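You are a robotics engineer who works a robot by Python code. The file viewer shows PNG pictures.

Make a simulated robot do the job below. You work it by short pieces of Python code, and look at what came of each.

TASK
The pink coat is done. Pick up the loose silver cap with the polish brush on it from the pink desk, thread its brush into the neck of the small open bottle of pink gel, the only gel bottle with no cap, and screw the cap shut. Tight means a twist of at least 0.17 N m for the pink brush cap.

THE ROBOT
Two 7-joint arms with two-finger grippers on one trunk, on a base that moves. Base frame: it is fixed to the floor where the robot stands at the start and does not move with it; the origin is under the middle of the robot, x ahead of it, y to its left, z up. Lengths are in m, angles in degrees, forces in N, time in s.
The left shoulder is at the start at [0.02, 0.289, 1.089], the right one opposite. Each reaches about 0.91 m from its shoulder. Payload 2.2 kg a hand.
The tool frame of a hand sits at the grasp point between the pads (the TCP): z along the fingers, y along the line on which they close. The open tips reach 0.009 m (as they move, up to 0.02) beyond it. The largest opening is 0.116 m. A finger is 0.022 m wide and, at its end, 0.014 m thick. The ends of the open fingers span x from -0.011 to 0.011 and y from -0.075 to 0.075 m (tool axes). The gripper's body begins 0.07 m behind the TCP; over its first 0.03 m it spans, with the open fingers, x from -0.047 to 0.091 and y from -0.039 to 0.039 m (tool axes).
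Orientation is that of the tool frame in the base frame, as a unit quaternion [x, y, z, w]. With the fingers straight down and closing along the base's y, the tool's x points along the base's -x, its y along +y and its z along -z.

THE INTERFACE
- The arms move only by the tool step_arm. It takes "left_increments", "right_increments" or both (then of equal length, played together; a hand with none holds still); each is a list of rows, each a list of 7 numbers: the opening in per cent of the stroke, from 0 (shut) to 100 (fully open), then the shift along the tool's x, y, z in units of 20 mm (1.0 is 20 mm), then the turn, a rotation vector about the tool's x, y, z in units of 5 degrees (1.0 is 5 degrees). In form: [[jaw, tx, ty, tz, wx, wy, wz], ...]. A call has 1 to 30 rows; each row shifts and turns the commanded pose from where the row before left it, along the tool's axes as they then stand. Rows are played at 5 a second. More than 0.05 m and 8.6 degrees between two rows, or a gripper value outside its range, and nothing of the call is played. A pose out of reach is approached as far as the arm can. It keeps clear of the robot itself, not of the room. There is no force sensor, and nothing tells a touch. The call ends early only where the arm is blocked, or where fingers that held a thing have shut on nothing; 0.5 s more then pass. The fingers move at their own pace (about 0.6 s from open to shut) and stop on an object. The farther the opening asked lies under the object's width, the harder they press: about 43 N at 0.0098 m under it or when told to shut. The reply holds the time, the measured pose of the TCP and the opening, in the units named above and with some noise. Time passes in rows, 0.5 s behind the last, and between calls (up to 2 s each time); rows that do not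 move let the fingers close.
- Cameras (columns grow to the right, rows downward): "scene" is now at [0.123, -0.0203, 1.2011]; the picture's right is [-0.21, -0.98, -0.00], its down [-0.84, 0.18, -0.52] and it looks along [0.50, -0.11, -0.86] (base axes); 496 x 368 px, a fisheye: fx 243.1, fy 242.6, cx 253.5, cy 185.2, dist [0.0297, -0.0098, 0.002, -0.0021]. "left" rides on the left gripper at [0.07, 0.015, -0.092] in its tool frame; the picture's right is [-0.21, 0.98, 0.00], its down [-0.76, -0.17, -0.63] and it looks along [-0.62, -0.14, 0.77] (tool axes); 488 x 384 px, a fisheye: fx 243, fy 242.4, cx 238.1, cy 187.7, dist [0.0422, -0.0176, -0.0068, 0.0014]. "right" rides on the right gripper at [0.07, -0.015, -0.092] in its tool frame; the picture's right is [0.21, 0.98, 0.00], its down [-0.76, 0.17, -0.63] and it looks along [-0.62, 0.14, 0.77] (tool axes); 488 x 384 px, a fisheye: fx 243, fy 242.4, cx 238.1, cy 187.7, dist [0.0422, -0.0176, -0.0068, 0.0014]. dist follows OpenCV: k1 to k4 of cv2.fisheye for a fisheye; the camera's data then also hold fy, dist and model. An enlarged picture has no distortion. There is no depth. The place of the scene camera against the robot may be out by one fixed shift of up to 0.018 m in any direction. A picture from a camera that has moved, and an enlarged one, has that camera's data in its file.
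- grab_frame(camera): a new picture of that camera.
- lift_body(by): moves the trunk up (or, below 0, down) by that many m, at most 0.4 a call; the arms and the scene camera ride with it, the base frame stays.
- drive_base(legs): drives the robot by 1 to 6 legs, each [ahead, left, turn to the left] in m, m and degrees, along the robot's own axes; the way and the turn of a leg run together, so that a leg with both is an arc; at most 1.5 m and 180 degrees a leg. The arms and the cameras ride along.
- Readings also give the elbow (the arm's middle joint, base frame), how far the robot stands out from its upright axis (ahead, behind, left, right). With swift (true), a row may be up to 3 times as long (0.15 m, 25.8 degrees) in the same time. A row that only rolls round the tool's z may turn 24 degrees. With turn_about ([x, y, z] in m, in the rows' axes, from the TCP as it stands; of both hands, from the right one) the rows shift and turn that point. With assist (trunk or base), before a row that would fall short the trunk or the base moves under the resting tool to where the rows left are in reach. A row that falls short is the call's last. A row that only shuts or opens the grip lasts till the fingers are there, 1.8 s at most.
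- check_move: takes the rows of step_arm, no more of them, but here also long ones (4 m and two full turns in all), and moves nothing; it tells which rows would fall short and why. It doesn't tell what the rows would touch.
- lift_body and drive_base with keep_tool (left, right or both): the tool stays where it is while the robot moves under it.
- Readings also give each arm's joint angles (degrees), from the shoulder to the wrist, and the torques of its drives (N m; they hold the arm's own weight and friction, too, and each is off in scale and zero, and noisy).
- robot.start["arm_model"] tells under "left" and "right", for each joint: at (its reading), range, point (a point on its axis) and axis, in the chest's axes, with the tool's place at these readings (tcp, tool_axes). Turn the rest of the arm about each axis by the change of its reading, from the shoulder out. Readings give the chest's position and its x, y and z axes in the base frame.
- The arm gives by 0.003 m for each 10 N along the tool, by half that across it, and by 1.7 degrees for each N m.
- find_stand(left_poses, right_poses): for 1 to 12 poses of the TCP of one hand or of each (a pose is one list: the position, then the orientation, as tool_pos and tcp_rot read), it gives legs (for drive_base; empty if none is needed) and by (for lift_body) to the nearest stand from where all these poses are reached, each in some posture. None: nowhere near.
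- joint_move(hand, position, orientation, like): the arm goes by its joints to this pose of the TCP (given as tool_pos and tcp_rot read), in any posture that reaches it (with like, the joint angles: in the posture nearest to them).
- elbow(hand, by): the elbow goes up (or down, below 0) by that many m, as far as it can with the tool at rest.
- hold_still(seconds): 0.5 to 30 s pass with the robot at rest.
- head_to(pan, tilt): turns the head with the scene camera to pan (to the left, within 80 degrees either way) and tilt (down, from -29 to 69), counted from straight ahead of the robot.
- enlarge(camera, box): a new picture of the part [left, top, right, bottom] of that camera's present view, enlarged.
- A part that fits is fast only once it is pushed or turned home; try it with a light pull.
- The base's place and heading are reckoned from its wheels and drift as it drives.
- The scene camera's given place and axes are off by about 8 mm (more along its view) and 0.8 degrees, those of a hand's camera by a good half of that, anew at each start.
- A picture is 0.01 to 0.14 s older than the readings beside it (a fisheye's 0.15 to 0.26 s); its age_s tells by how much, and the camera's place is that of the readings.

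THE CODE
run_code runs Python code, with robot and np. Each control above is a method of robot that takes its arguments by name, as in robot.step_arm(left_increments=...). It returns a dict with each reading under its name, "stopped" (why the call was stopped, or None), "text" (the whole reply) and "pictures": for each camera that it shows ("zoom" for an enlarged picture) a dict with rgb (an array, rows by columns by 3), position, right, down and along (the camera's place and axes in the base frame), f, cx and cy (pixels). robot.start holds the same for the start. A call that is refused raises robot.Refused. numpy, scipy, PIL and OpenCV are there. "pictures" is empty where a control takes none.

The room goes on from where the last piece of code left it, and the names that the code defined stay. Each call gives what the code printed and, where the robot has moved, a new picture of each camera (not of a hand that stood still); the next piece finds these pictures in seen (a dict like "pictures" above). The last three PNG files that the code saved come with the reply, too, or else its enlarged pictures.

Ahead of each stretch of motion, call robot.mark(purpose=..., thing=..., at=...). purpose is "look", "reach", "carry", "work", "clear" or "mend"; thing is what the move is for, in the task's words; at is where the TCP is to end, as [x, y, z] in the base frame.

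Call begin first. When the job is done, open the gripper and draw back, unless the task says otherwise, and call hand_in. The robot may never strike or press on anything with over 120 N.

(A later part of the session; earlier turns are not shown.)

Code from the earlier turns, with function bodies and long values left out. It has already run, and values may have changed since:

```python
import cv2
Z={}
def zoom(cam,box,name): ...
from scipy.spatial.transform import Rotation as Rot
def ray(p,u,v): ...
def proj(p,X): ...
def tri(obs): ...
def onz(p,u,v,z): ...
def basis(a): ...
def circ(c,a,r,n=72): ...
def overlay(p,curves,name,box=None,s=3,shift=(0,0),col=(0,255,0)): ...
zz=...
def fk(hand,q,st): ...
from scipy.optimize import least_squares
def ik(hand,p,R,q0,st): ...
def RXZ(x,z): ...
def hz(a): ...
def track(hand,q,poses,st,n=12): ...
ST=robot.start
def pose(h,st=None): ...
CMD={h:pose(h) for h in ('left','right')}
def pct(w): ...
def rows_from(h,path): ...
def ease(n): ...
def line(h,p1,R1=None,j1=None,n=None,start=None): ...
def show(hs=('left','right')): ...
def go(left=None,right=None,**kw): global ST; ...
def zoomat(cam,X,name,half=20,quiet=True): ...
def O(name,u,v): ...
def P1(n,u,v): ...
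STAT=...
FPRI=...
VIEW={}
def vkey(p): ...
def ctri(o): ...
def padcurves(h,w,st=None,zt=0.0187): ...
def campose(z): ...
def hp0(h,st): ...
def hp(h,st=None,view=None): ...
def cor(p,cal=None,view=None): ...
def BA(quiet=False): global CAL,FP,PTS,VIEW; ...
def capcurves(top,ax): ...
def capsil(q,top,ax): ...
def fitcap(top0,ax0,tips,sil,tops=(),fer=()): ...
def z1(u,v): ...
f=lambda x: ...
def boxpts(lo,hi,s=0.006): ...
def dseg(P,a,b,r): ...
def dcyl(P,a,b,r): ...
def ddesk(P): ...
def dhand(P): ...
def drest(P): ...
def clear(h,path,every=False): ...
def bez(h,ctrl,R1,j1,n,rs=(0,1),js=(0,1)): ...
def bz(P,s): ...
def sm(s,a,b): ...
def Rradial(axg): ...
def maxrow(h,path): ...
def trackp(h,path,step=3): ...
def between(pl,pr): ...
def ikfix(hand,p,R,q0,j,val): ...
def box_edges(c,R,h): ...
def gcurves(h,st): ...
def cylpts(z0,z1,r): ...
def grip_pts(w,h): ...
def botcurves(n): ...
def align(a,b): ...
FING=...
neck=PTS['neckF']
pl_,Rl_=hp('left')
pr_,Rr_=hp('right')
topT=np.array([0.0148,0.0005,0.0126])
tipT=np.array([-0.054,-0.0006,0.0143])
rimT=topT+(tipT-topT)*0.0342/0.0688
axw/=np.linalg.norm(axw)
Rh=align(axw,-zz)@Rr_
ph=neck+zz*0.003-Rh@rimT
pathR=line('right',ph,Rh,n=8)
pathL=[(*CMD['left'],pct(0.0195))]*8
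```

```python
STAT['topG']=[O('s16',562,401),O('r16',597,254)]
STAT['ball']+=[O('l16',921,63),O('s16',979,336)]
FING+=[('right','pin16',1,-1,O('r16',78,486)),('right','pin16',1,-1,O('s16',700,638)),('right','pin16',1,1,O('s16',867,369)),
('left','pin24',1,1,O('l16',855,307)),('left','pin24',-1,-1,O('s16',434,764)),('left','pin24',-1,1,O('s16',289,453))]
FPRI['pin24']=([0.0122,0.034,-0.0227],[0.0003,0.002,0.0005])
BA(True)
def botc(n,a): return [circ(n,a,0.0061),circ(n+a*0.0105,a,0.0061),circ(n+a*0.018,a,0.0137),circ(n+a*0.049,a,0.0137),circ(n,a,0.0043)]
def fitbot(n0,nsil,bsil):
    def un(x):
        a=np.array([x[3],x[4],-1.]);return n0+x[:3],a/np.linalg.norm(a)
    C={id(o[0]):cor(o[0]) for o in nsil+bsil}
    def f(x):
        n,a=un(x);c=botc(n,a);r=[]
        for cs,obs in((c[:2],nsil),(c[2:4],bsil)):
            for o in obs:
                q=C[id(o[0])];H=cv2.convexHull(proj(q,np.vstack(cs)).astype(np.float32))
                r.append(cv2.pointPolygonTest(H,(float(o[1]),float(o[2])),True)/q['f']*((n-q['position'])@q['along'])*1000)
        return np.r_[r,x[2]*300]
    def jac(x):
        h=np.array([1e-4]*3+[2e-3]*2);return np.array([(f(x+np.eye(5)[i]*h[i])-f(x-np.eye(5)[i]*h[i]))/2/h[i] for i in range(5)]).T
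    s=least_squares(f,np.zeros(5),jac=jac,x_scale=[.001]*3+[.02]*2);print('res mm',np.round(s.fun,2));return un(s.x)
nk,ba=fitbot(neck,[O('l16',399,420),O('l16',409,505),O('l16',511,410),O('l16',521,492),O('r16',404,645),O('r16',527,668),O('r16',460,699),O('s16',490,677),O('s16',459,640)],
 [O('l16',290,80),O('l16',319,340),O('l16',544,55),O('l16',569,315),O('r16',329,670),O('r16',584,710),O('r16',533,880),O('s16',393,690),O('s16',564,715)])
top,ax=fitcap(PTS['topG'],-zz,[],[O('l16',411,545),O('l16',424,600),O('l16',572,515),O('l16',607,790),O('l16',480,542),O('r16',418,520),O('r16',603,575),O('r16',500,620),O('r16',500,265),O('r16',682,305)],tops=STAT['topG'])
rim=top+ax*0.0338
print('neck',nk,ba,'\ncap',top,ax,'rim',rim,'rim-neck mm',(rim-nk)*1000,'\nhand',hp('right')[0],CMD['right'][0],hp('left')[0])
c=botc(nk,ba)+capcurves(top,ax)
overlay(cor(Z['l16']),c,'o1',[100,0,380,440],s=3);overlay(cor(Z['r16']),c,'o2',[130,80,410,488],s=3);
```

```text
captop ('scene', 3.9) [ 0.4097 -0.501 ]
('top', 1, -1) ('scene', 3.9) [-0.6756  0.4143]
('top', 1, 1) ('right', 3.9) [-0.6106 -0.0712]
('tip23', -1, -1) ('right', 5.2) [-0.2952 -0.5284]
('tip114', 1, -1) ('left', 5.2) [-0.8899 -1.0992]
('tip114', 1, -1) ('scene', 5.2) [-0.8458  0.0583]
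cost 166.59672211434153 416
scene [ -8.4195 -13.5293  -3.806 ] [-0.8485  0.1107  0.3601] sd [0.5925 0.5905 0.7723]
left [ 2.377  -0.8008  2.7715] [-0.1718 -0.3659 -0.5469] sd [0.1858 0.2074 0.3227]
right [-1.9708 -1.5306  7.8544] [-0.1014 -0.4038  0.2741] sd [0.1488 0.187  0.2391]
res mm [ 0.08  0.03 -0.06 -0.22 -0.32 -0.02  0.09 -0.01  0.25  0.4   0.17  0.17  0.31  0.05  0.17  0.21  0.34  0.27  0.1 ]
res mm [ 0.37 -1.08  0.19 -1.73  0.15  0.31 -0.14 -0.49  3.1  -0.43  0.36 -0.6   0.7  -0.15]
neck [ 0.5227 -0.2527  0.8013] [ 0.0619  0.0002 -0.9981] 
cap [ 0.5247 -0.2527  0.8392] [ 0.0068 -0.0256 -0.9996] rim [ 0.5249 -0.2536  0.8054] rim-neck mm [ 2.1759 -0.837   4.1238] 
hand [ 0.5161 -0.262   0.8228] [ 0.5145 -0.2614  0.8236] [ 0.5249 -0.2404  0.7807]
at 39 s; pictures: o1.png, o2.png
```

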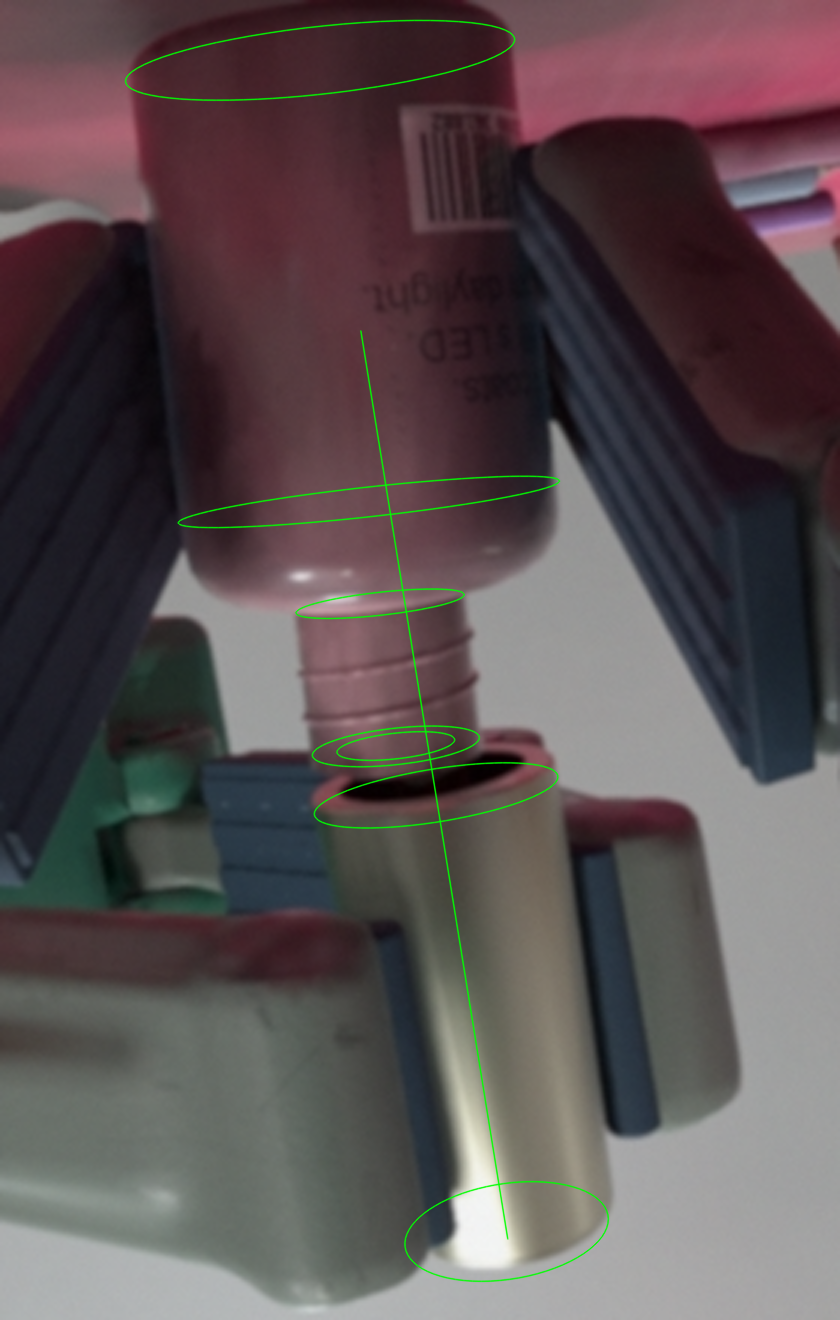

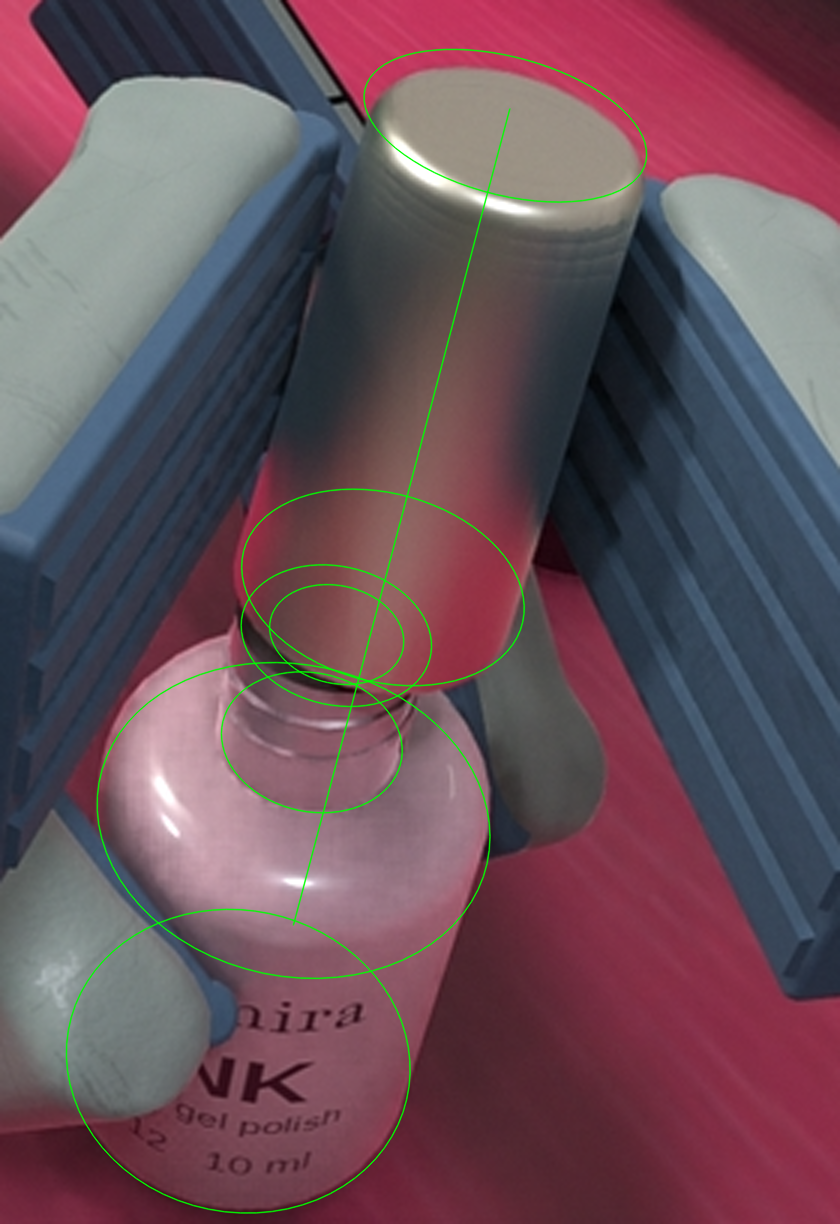

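```python
zoomat('left',nk+zz*0.0,'l17',half=30)
zoomat('left',nk-zz*0.045,'l17b',half=45)
top,ax=fitcap(PTS['topG'],-zz,[],[O('l16',411,545),O('l16',424,600),O('l16',572,515),O('l16',607,790),O('r16',418,520),O('r16',603,575),O('r16',500,620),O('r16',500,265),O('r16',682,305)],tops=STAT['topG'])
rim=top+ax*0.0338;print(top,ax,rim)
pr_,Rr_=hp('right');print(pr_+Rr_@topT,pr_+Rr_@rimT)
overlay(cor(Z['l17']),botc(nk,ba)+capcurves(top,ax),'o1',s=2);
```

```text
res mm [-0.03  0.03  0.23 -0.11 -0.05  0.03  0.08 -0.05 -0.11 -0.18  0.2   0.27  0.12]
[ 0.5252 -0.2529  0.8373] [ 0.0002  0.0068 -1.    ] [ 0.5252 -0.2527  0.8035]
[ 0.5254 -0.2529  0.8372] [ 0.5253 -0.2529  0.803 ]
at 39 s; pictures: l17.png, l17b.png, o1.png
```

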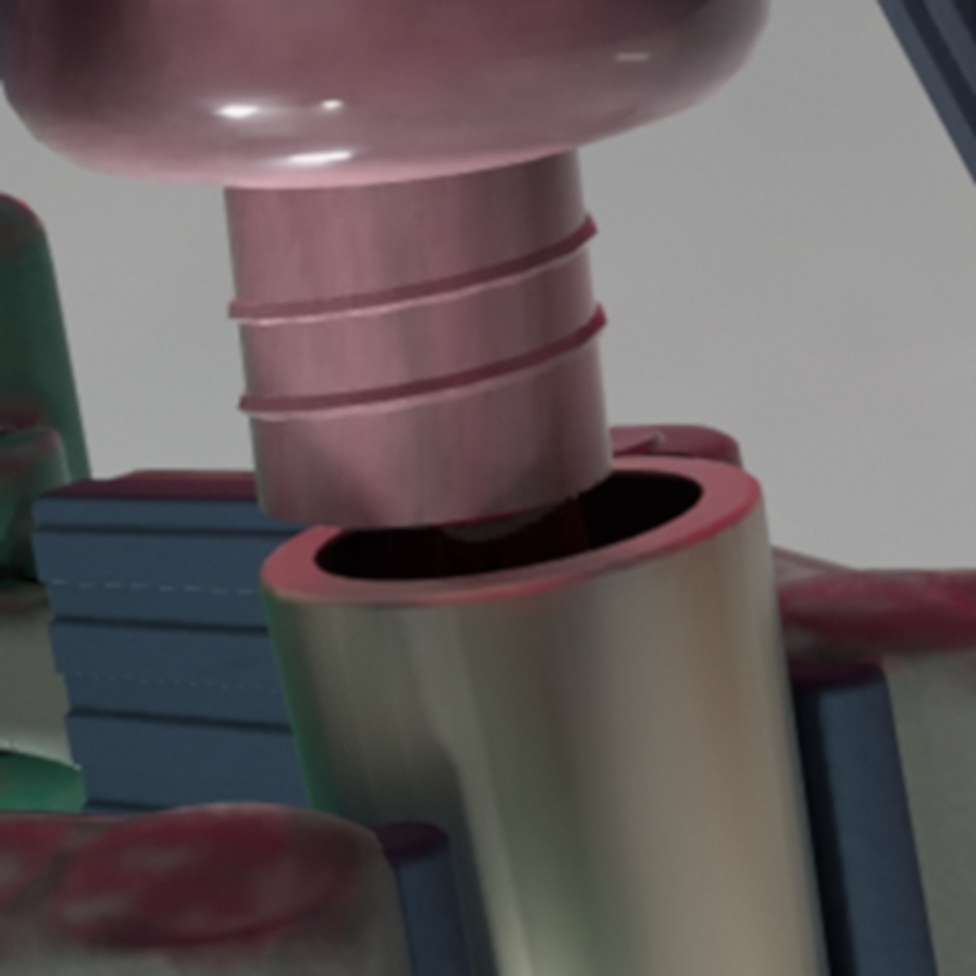

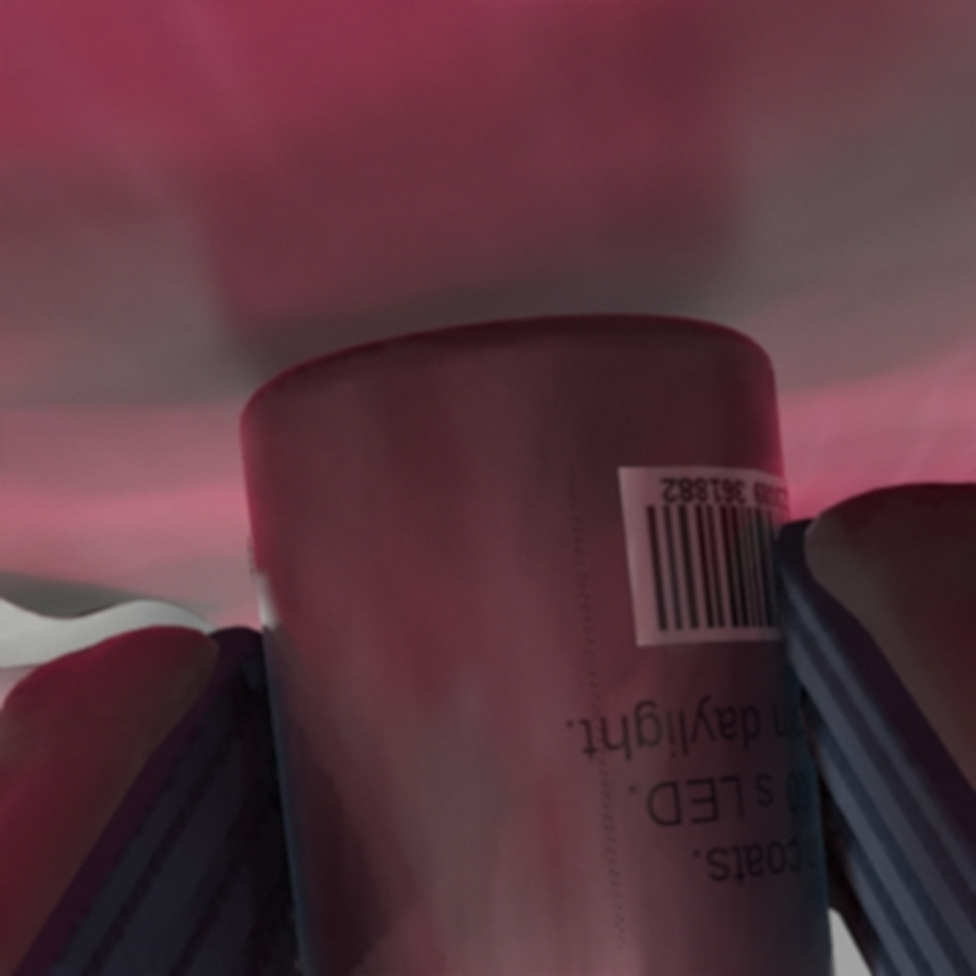

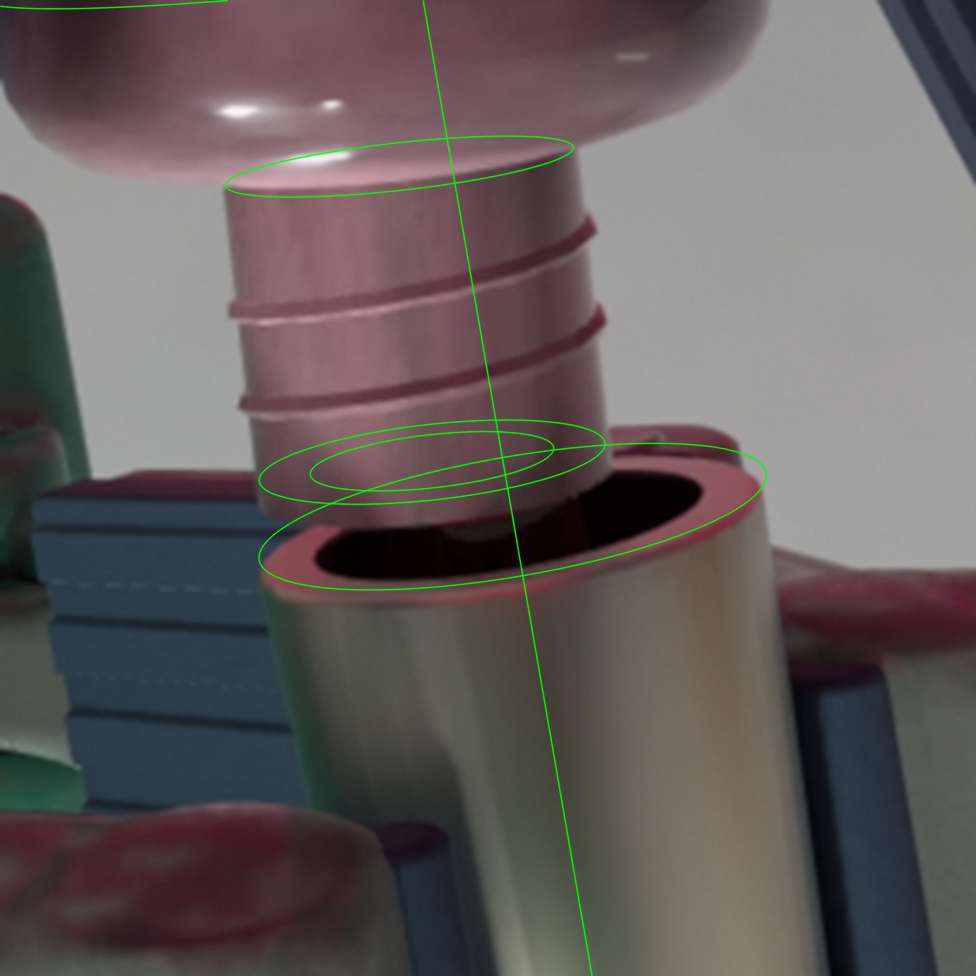

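```python
nk[2]=0.8022
pl_,Rl_=hp('left');CMD['left']=(pl_,Rl_)
A=align(ba,-zz);ngoal=np.array([0.5251,-0.2528,0.8008])
pL=ngoal+A@(pl_-nk);RL=A@Rl_;print(pL-pl_)
clear('left',[(pL,RL,pct(0.0245))])
robot.mark(purpose='mend',thing='open bottle of pink gel',at=list(map(float,pL)))
r=go(left=line('left',pL,RL,n=3))
zoomat('right',neck+zz*0.005,'r18',half=80);zoomat('left',neck-zz*0.008,'l18',half=92);zoomat('left',ngoal,'l18b',half=30);
```

```text
[ 0.001  -0.0001 -0.0015]
{'desk': (6.6, 0), 'hand': (70.1, 0), 'rest': (108.4, 0), 'pot': (28.8, 0), 'bottle': (-2.9, 0), 'lid': (39.5, 0), 'pen': (48.6, 0)}
t 39.5 stopped None chest [0.0042, -0.0038, 1.0867]
left [ 0.5259 -0.2415  0.7794] err mm [-0.0492 -1.0769  0.1648] deg [-0.002  -0.3123  0.0748] w 0.0245 
  q [74.8, -6.8, 80.4, 56.0, -51.8, -30.9, -54.6] 
  tau [16.55, -4.03, 6.33, -0.41, 0.37, 0.03, 0.08]
at 40 s; pictures: scene, left, r18.png, l18.png, l18b.png
```

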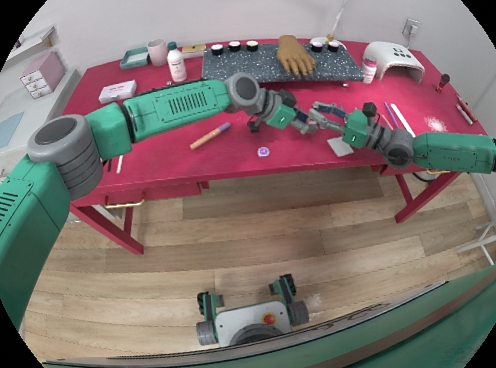

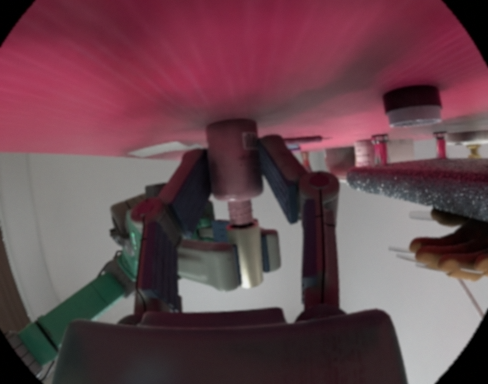

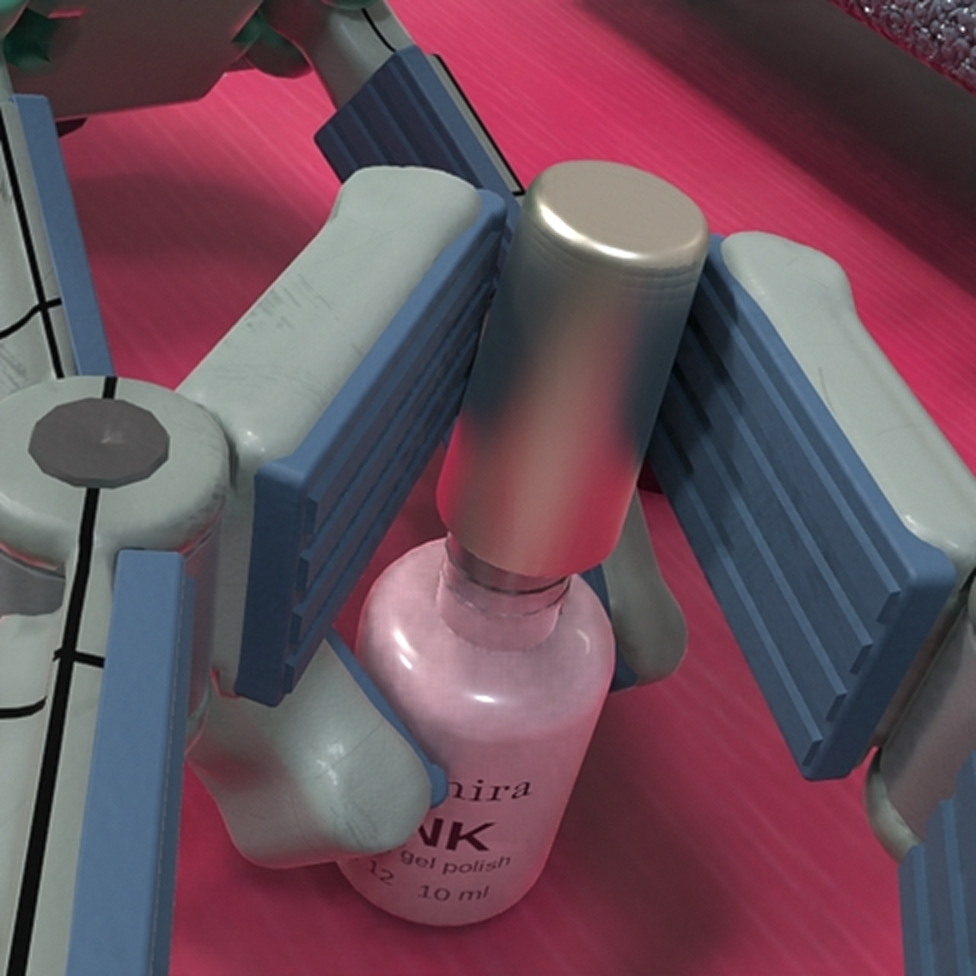

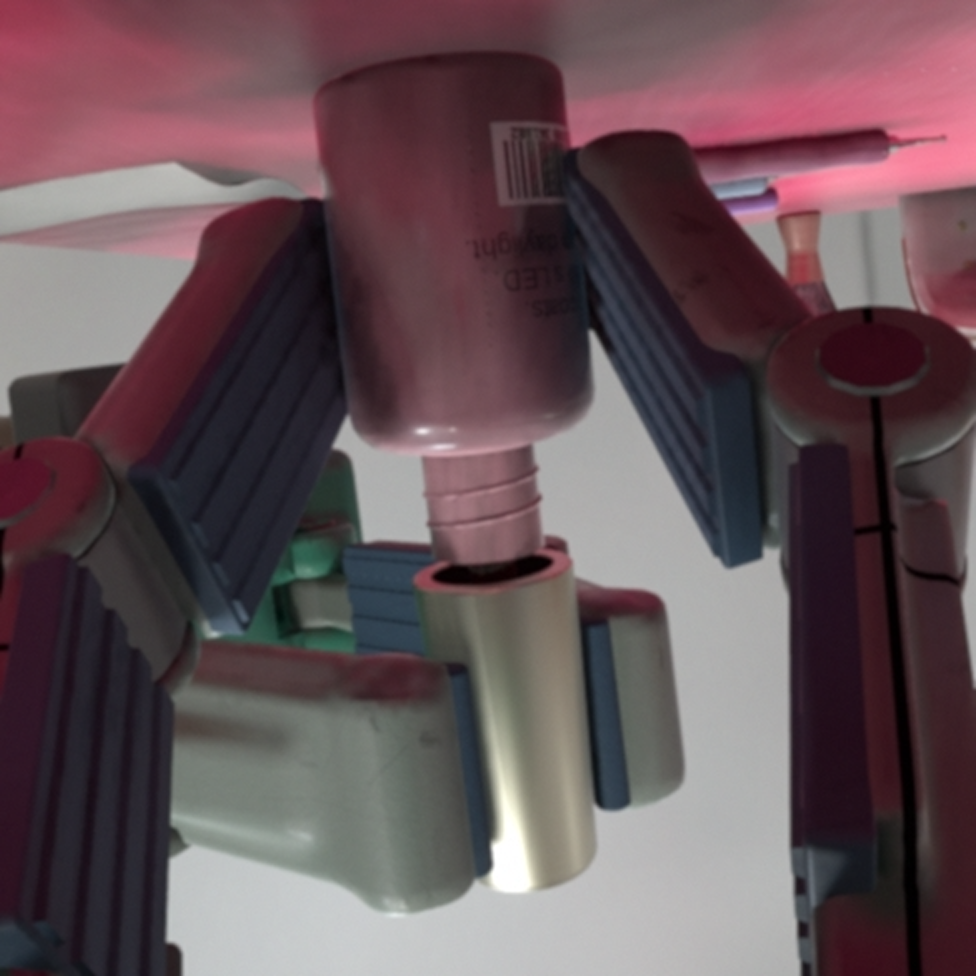

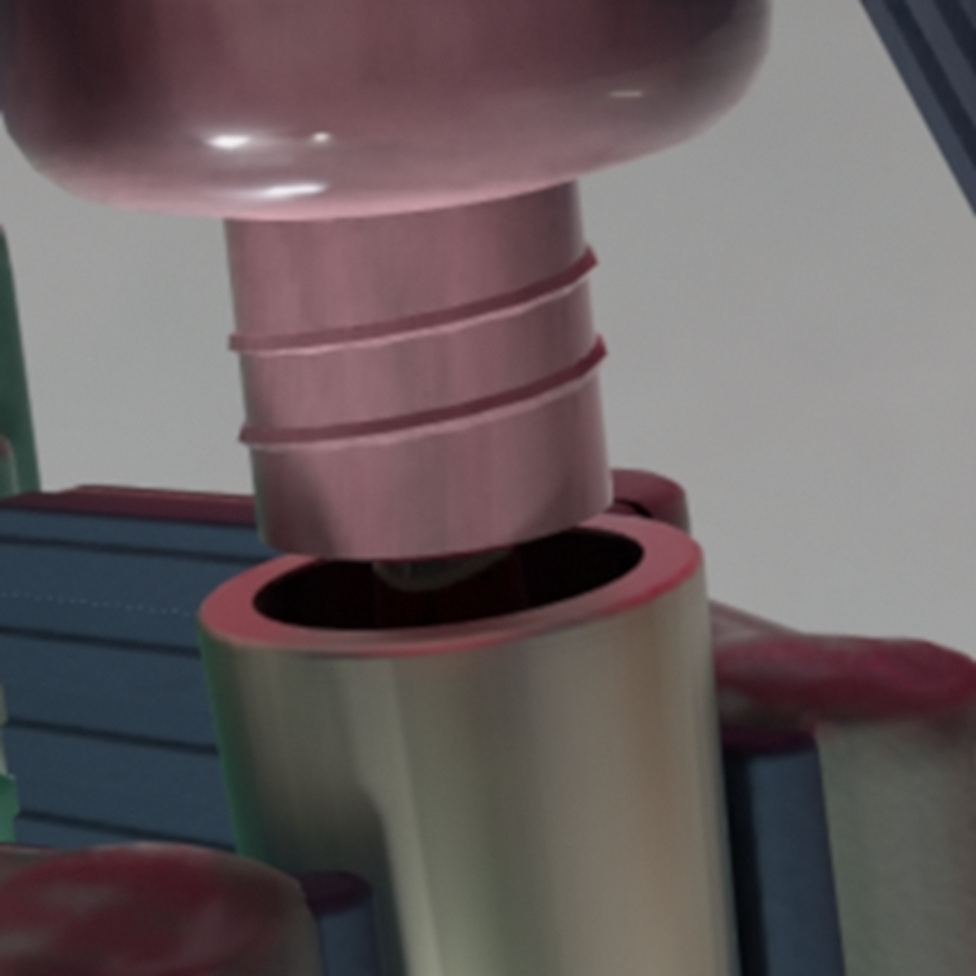

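```python
def sethp(h,p,R,st=None):
    st=st or ST;p0,R0=hp0(h,st);VIEW[(h,st['time'])]=np.r_[p-p0,Rot.from_matrix(R@R0.T).as_rotvec()]
sethp('right',pr_,Rr_);sethp('left',*CMD['left'])
nk,ba=fitbot(ngoal,[O('l18b',228,240),O('l18b',258,530),O('l18b',579,200),O('l18b',611,480),O('r18',436,592),O('r18',559,612),O('r18',495,648)],
 [O('l18',316,125),O('l18',345,390),O('l18',566,105),O('l18',591,365),O('r18',360,620),O('r18',613,665),O('r18',556,840)])
top,ax=fitcap(top,-zz,[],[O('l18b',202,645),O('l18b',243,850),O('l18b',706,575),O('l18b',737,930),O('l18',595,840),O('r18',438,480),O('r18',622,535),O('r18',520,574),O('r18',521,220),O('r18',703,262)],tops=[O('r18',618,209)])
rim=top+ax*0.0338
print('neck',nk,ba,'\ncap',top,ax,'rim',rim,'rim-neck mm',(rim-nk)*1000)
between([(*CMD['left'],pct(0.026))]*4,[(pr_-zz*d,Rr_,pct(0.017)) for d in(0.006,0.008,0.010,0.012)])
between([(*CMD['left'],pct(0.026))]*4,[(pr_-zz*d,Rr_,pct(0.026)) for d in(0.006,0.008,0.010,0.012)])
c=botc(nk,ba)+capcurves(top,ax)
overlay(cor(Z['r18']),c,'o2',[130,60,410,488],s=3);
```

```text
res mm [ 0.01 -0.07 -0.11 -0.18 -0.28 -0.08 -0.01  0.26  0.11  0.15  0.36  0.1  -0.15  0.17 -0.05]
res mm [ 0.23 -0.09 -0.08  0.13  0.15 -0.04  0.   -0.12 -0.19  0.23  0.2   0.01]
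neck [ 0.5251 -0.2523  0.8006] [-0.003  -0.031  -0.9995] 
cap [ 0.5259 -0.2526  0.8369] [-0.0114 -0.0022 -0.9999] rim [ 0.5255 -0.2527  0.8031] rim-neck mm [ 0.3723 -0.3934  2.4575]
hand to hand mm [7. 6. 4. 3.]
hand to hand mm [5. 4. 2. 1.]
at 40 s; pictures: o2.png
```

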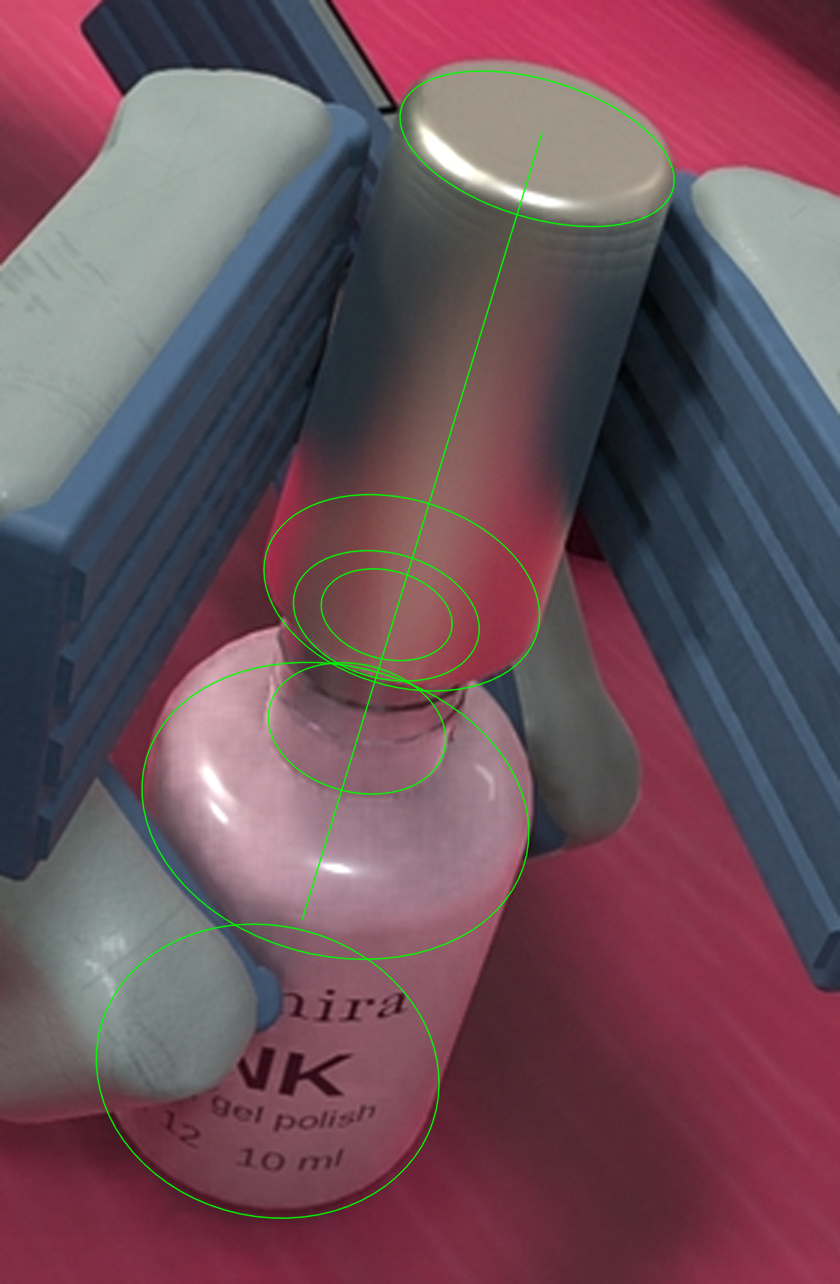

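```python
CMD['right']=(pr_,Rr_)
ph=pr_+np.array([-0.0005,0.0002,-0.0075])
robot.mark(purpose='work',thing='silver cap onto the neck of the pink gel bottle',at=list(map(float,ph)))
r=go(right=line('right',ph,n=5));show(['left'])
zoomat('right',neck+zz*0.0,'r19',half=80);zoomat('left',neck-zz*0.008,'l19',half=92);zoomat('left',ngoal,'l19b',half=30);
```

```text
t 40.6 stopped None chest [0.0041, -0.0037, 1.0867]
right [ 0.5135 -0.2608  0.8159] err mm [-2.1248  0.9972  0.6221] deg [-0.0586 -0.0531 -0.0719] w 0.0155 
  q [62.4, 67.2, 78.2, 110.5, 76.1, -28.9, -11.6] 
  tau [13.94, 4.91, 8.88, 3.37, -0.08, -1.26, -0.06]
t 40.6 stopped None chest [0.0041, -0.0037, 1.0867]
left [ 0.5246 -0.2408  0.7792] err mm [-1.3492 -0.3769 -0.0352] deg [-0.0444 -0.2048 -0.0713] w 0.0245 
  q [74.8, -6.8, 80.4, 56.0, -51.7, -31.0, -54.5] 
  tau [16.06, -2.54, 6.53, -0.66, 0.29, 0.28, 0.14]
at 41 s; pictures: scene, right, r19.png, l19.png, l19b.png
```

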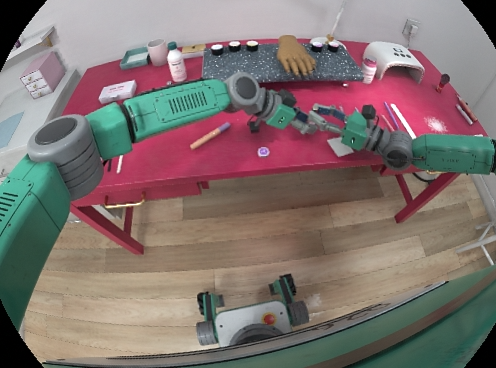

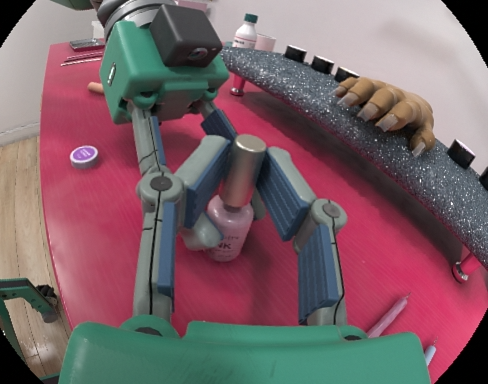

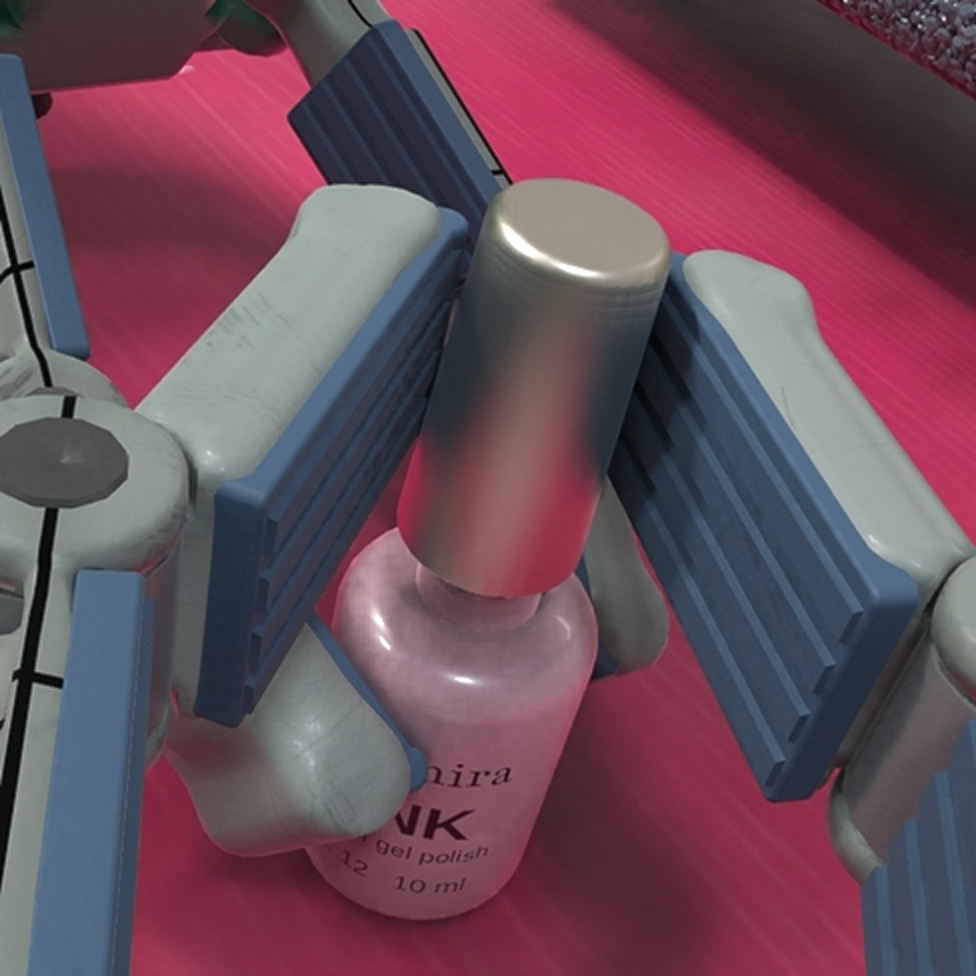

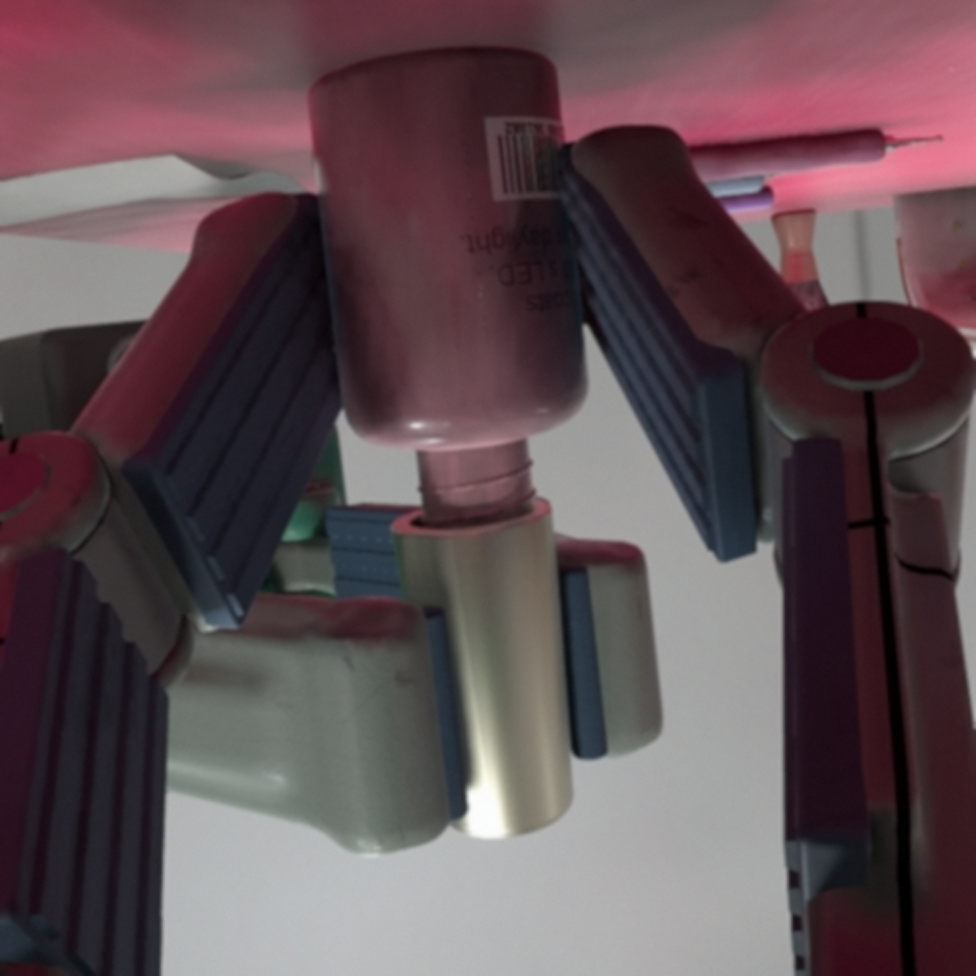

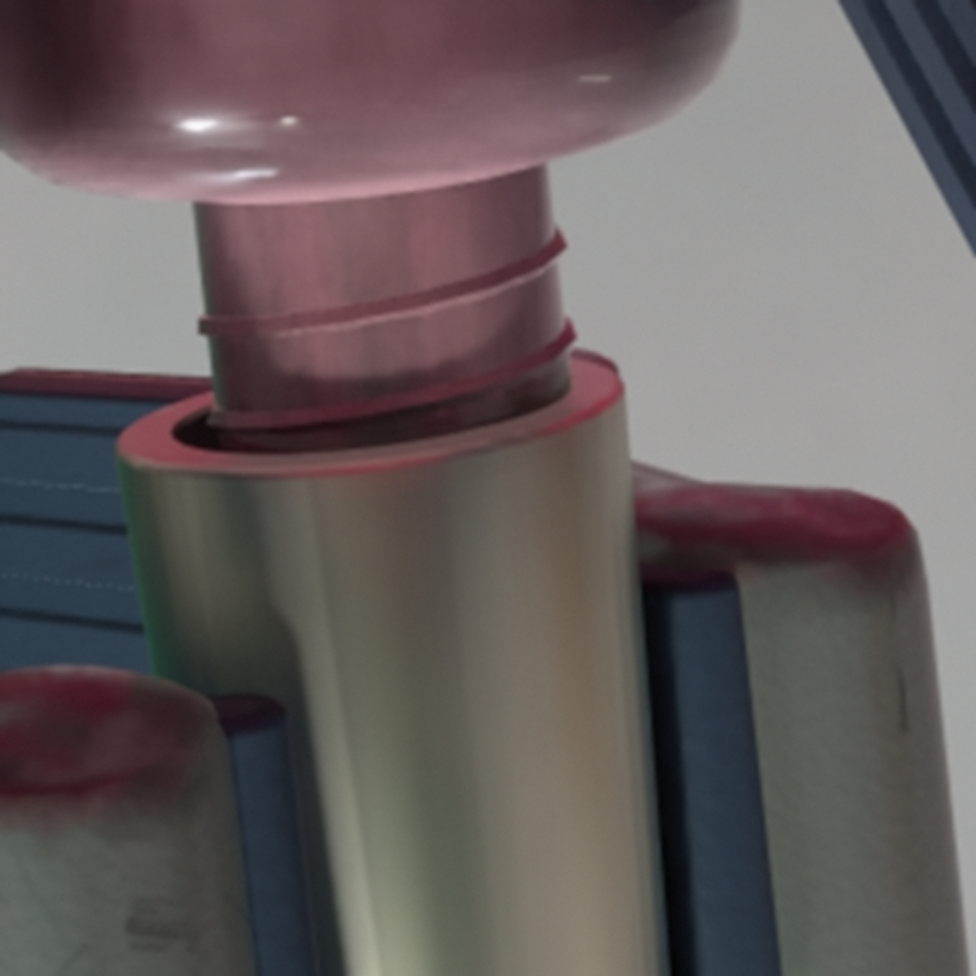

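```python
ph=CMD['right'][0]+np.array([0.0006,0.0,-0.004])
r=go(right=line('right',ph,n=4));show(['left'])
zoomat('right',neck+zz*0.0,'r20',half=80);zoomat('left',neck-zz*0.008,'l20',half=92);zoomat('left',ngoal,'l20b',half=30);
```

```text
t 41.5 stopped None chest [0.0047, -0.0044, 1.0865]
right [ 0.5146 -0.2603  0.8146] err mm [-1.6248  1.4972  3.3221] deg [ 0.0045 -0.2023 -0.07  ] w 0.0155 
  q [62.4, 66.9, 78.0, 110.0, 75.8, -29.3, -11.3] 
  tau [12.27, 4.05, 7.06, 2.14, -0.11, -0.37, -0.04]
t 41.5 stopped None chest [0.0047, -0.0044, 1.0865]
left [ 0.5248 -0.2405  0.779 ] err mm [-1.1492 -0.0769 -0.2352] deg [-0.0044 -0.1691 -0.0008] w 0.0245 
  q [74.7, -6.9, 80.4, 55.7, -51.6, -31.2, -54.5] 
  tau [16.75, -4.38, 6.84, -0.44, 0.42, 0.58, 0.13]
at 42 s; pictures: scene, right, r20.png, l20.png, l20b.png
```

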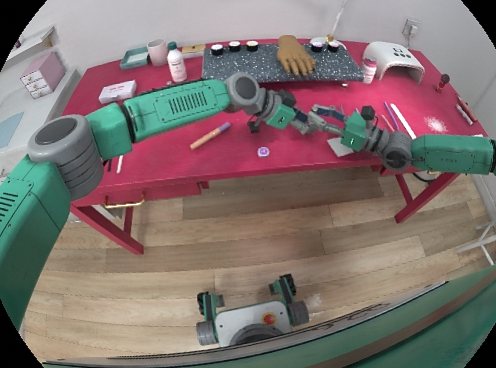

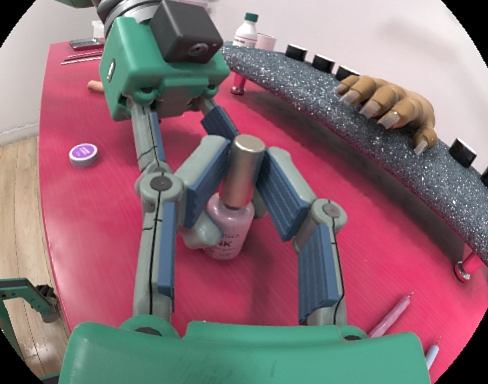

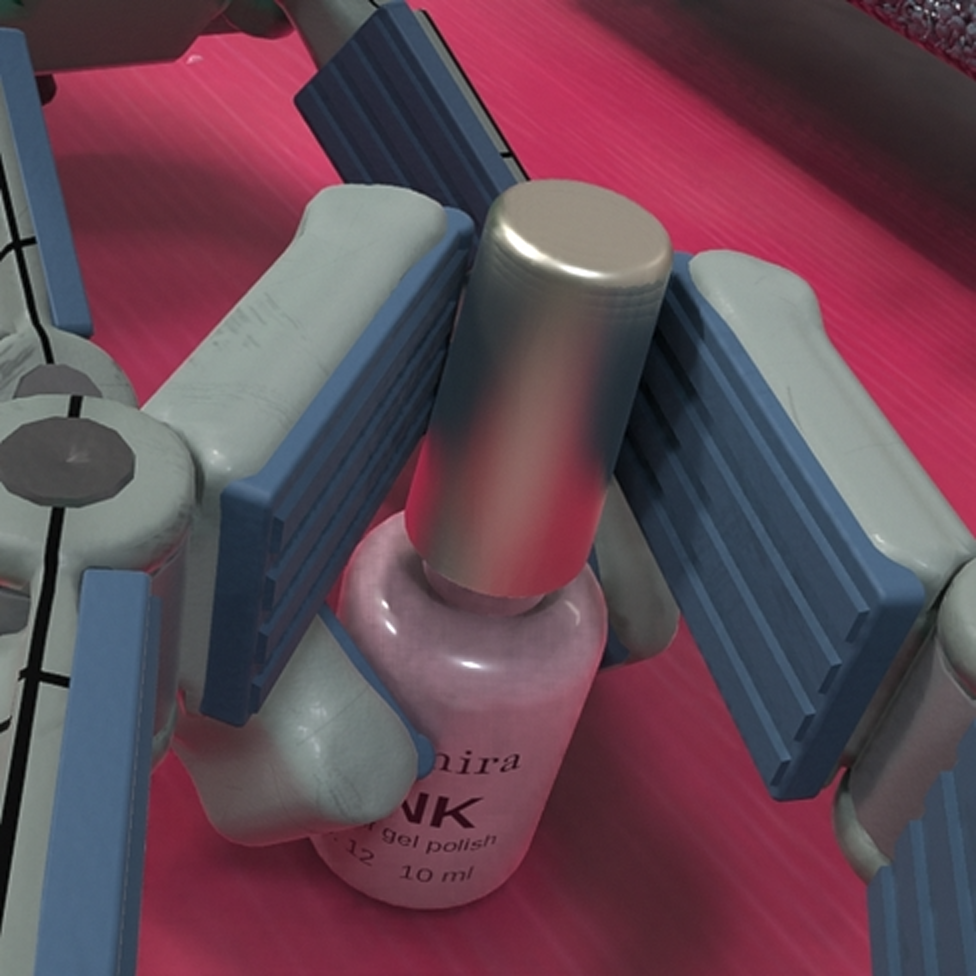

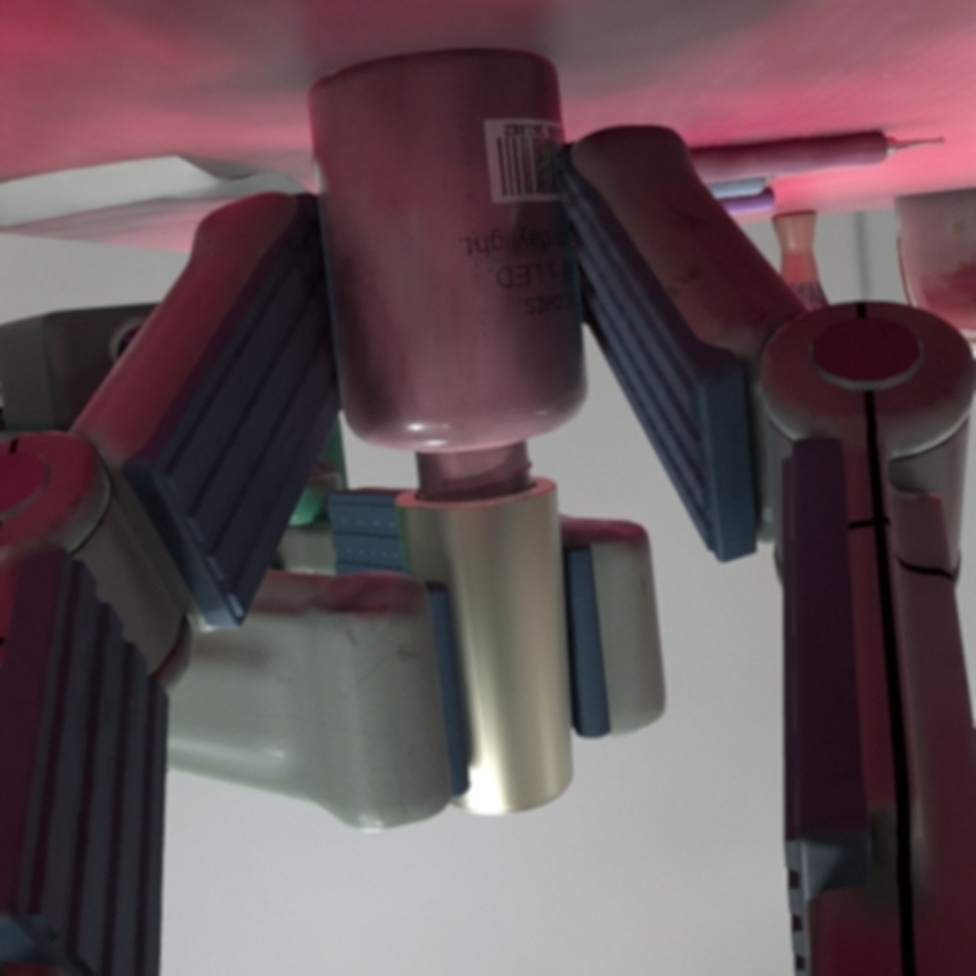

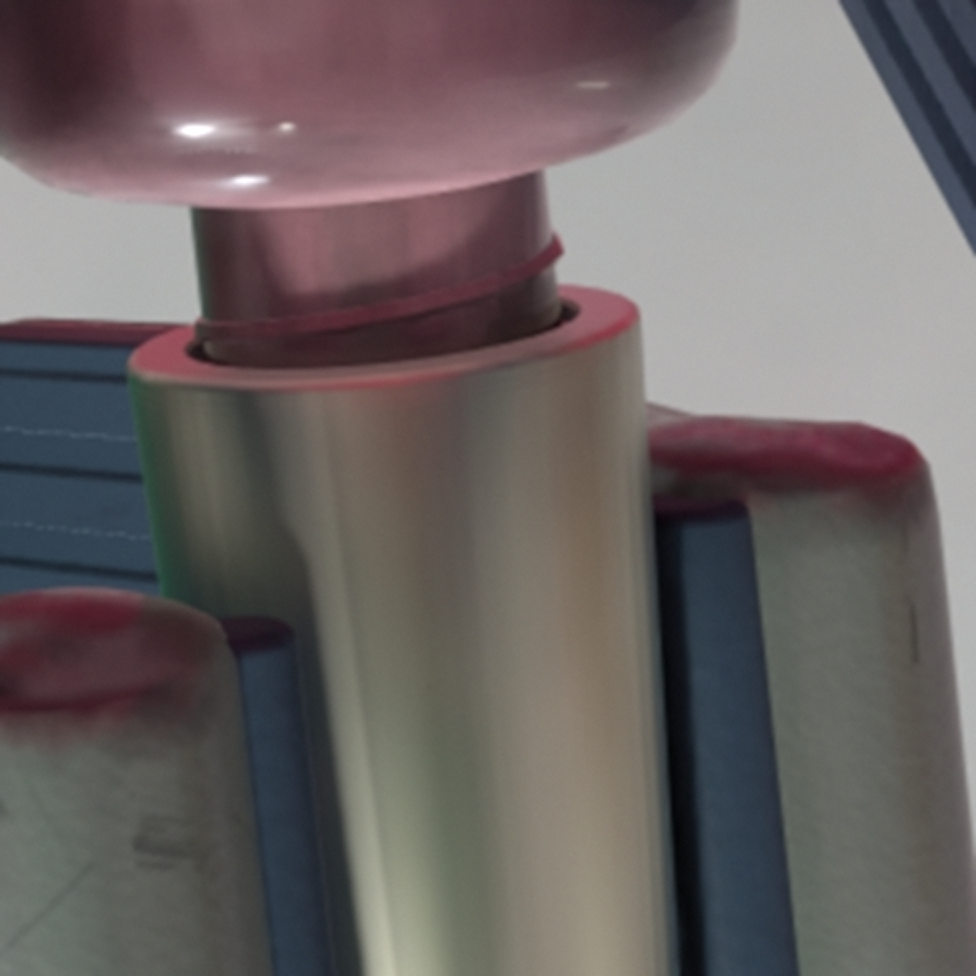

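```python
zoomat('scene',neck+zz*0.012,'s20',half=24)
CMD['right']=(np.array([0.5152,-0.2612,0.8135]),pose('right')[1])
qs=np.array(ST['right_joint angles']);ctop=np.array([0.5250,-0.2520,0.8289])
preV=ctop+zz*0.030
for j2 in(65,55,45,35):
    q,e=ikfix('right',preV,RXZ(-hz(30),-zz),np.array([100,j2,60,100,95,70,-160.]),1,j2);print(j2,q.round(),round(e,2),fk('right',q,ST)[2][3])
LP=(CMD['left'][0]+[-0.0008,0,0],CMD['left'][1],pct(0.026))
for z in(0.836,0.833,0.830,0.827):
    print(z,end=' ');between([LP]*12,[(np.r_[ctop[:2],z],RXZ(-hz(a),-zz),pct(0.025)) for a in range(0,180,15)])
```

```text
65 [  88.   44.   90.  100.   88.   87. -154.] 22.0 [ 0.306  -0.5193  1.0751]
55 [  88.   43.   90.   99.   88.   88. -154.] 12.28 [ 0.3083 -0.5165  1.0751]
45 [  88.   43.   90.   98.   88.   89. -154.] 2.57 [ 0.3105 -0.5136  1.075 ]
35 [ 114.   35.   52.   98.  108.   65. -157.] 0.0 [ 0.3136 -0.4795  1.1985]
0.836 hand to hand mm [ 8.  6.  7. 14. 13. 14. 17. 17. 17. 11.  7.  6.]
0.833 hand to hand mm [ 8.  6.  8. 12. 11. 11. 15. 15. 15. 11.  7.  6.]
0.83 hand to hand mm [ 8.  7.  8. 10.  9.  9. 13. 12. 13. 12.  8.  7.]
0.827 hand to hand mm [ 9.  7.  7.  8.  7.  7. 11. 10. 11. 11.  8.  7.]
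at 42 s; pictures: s20.png
```

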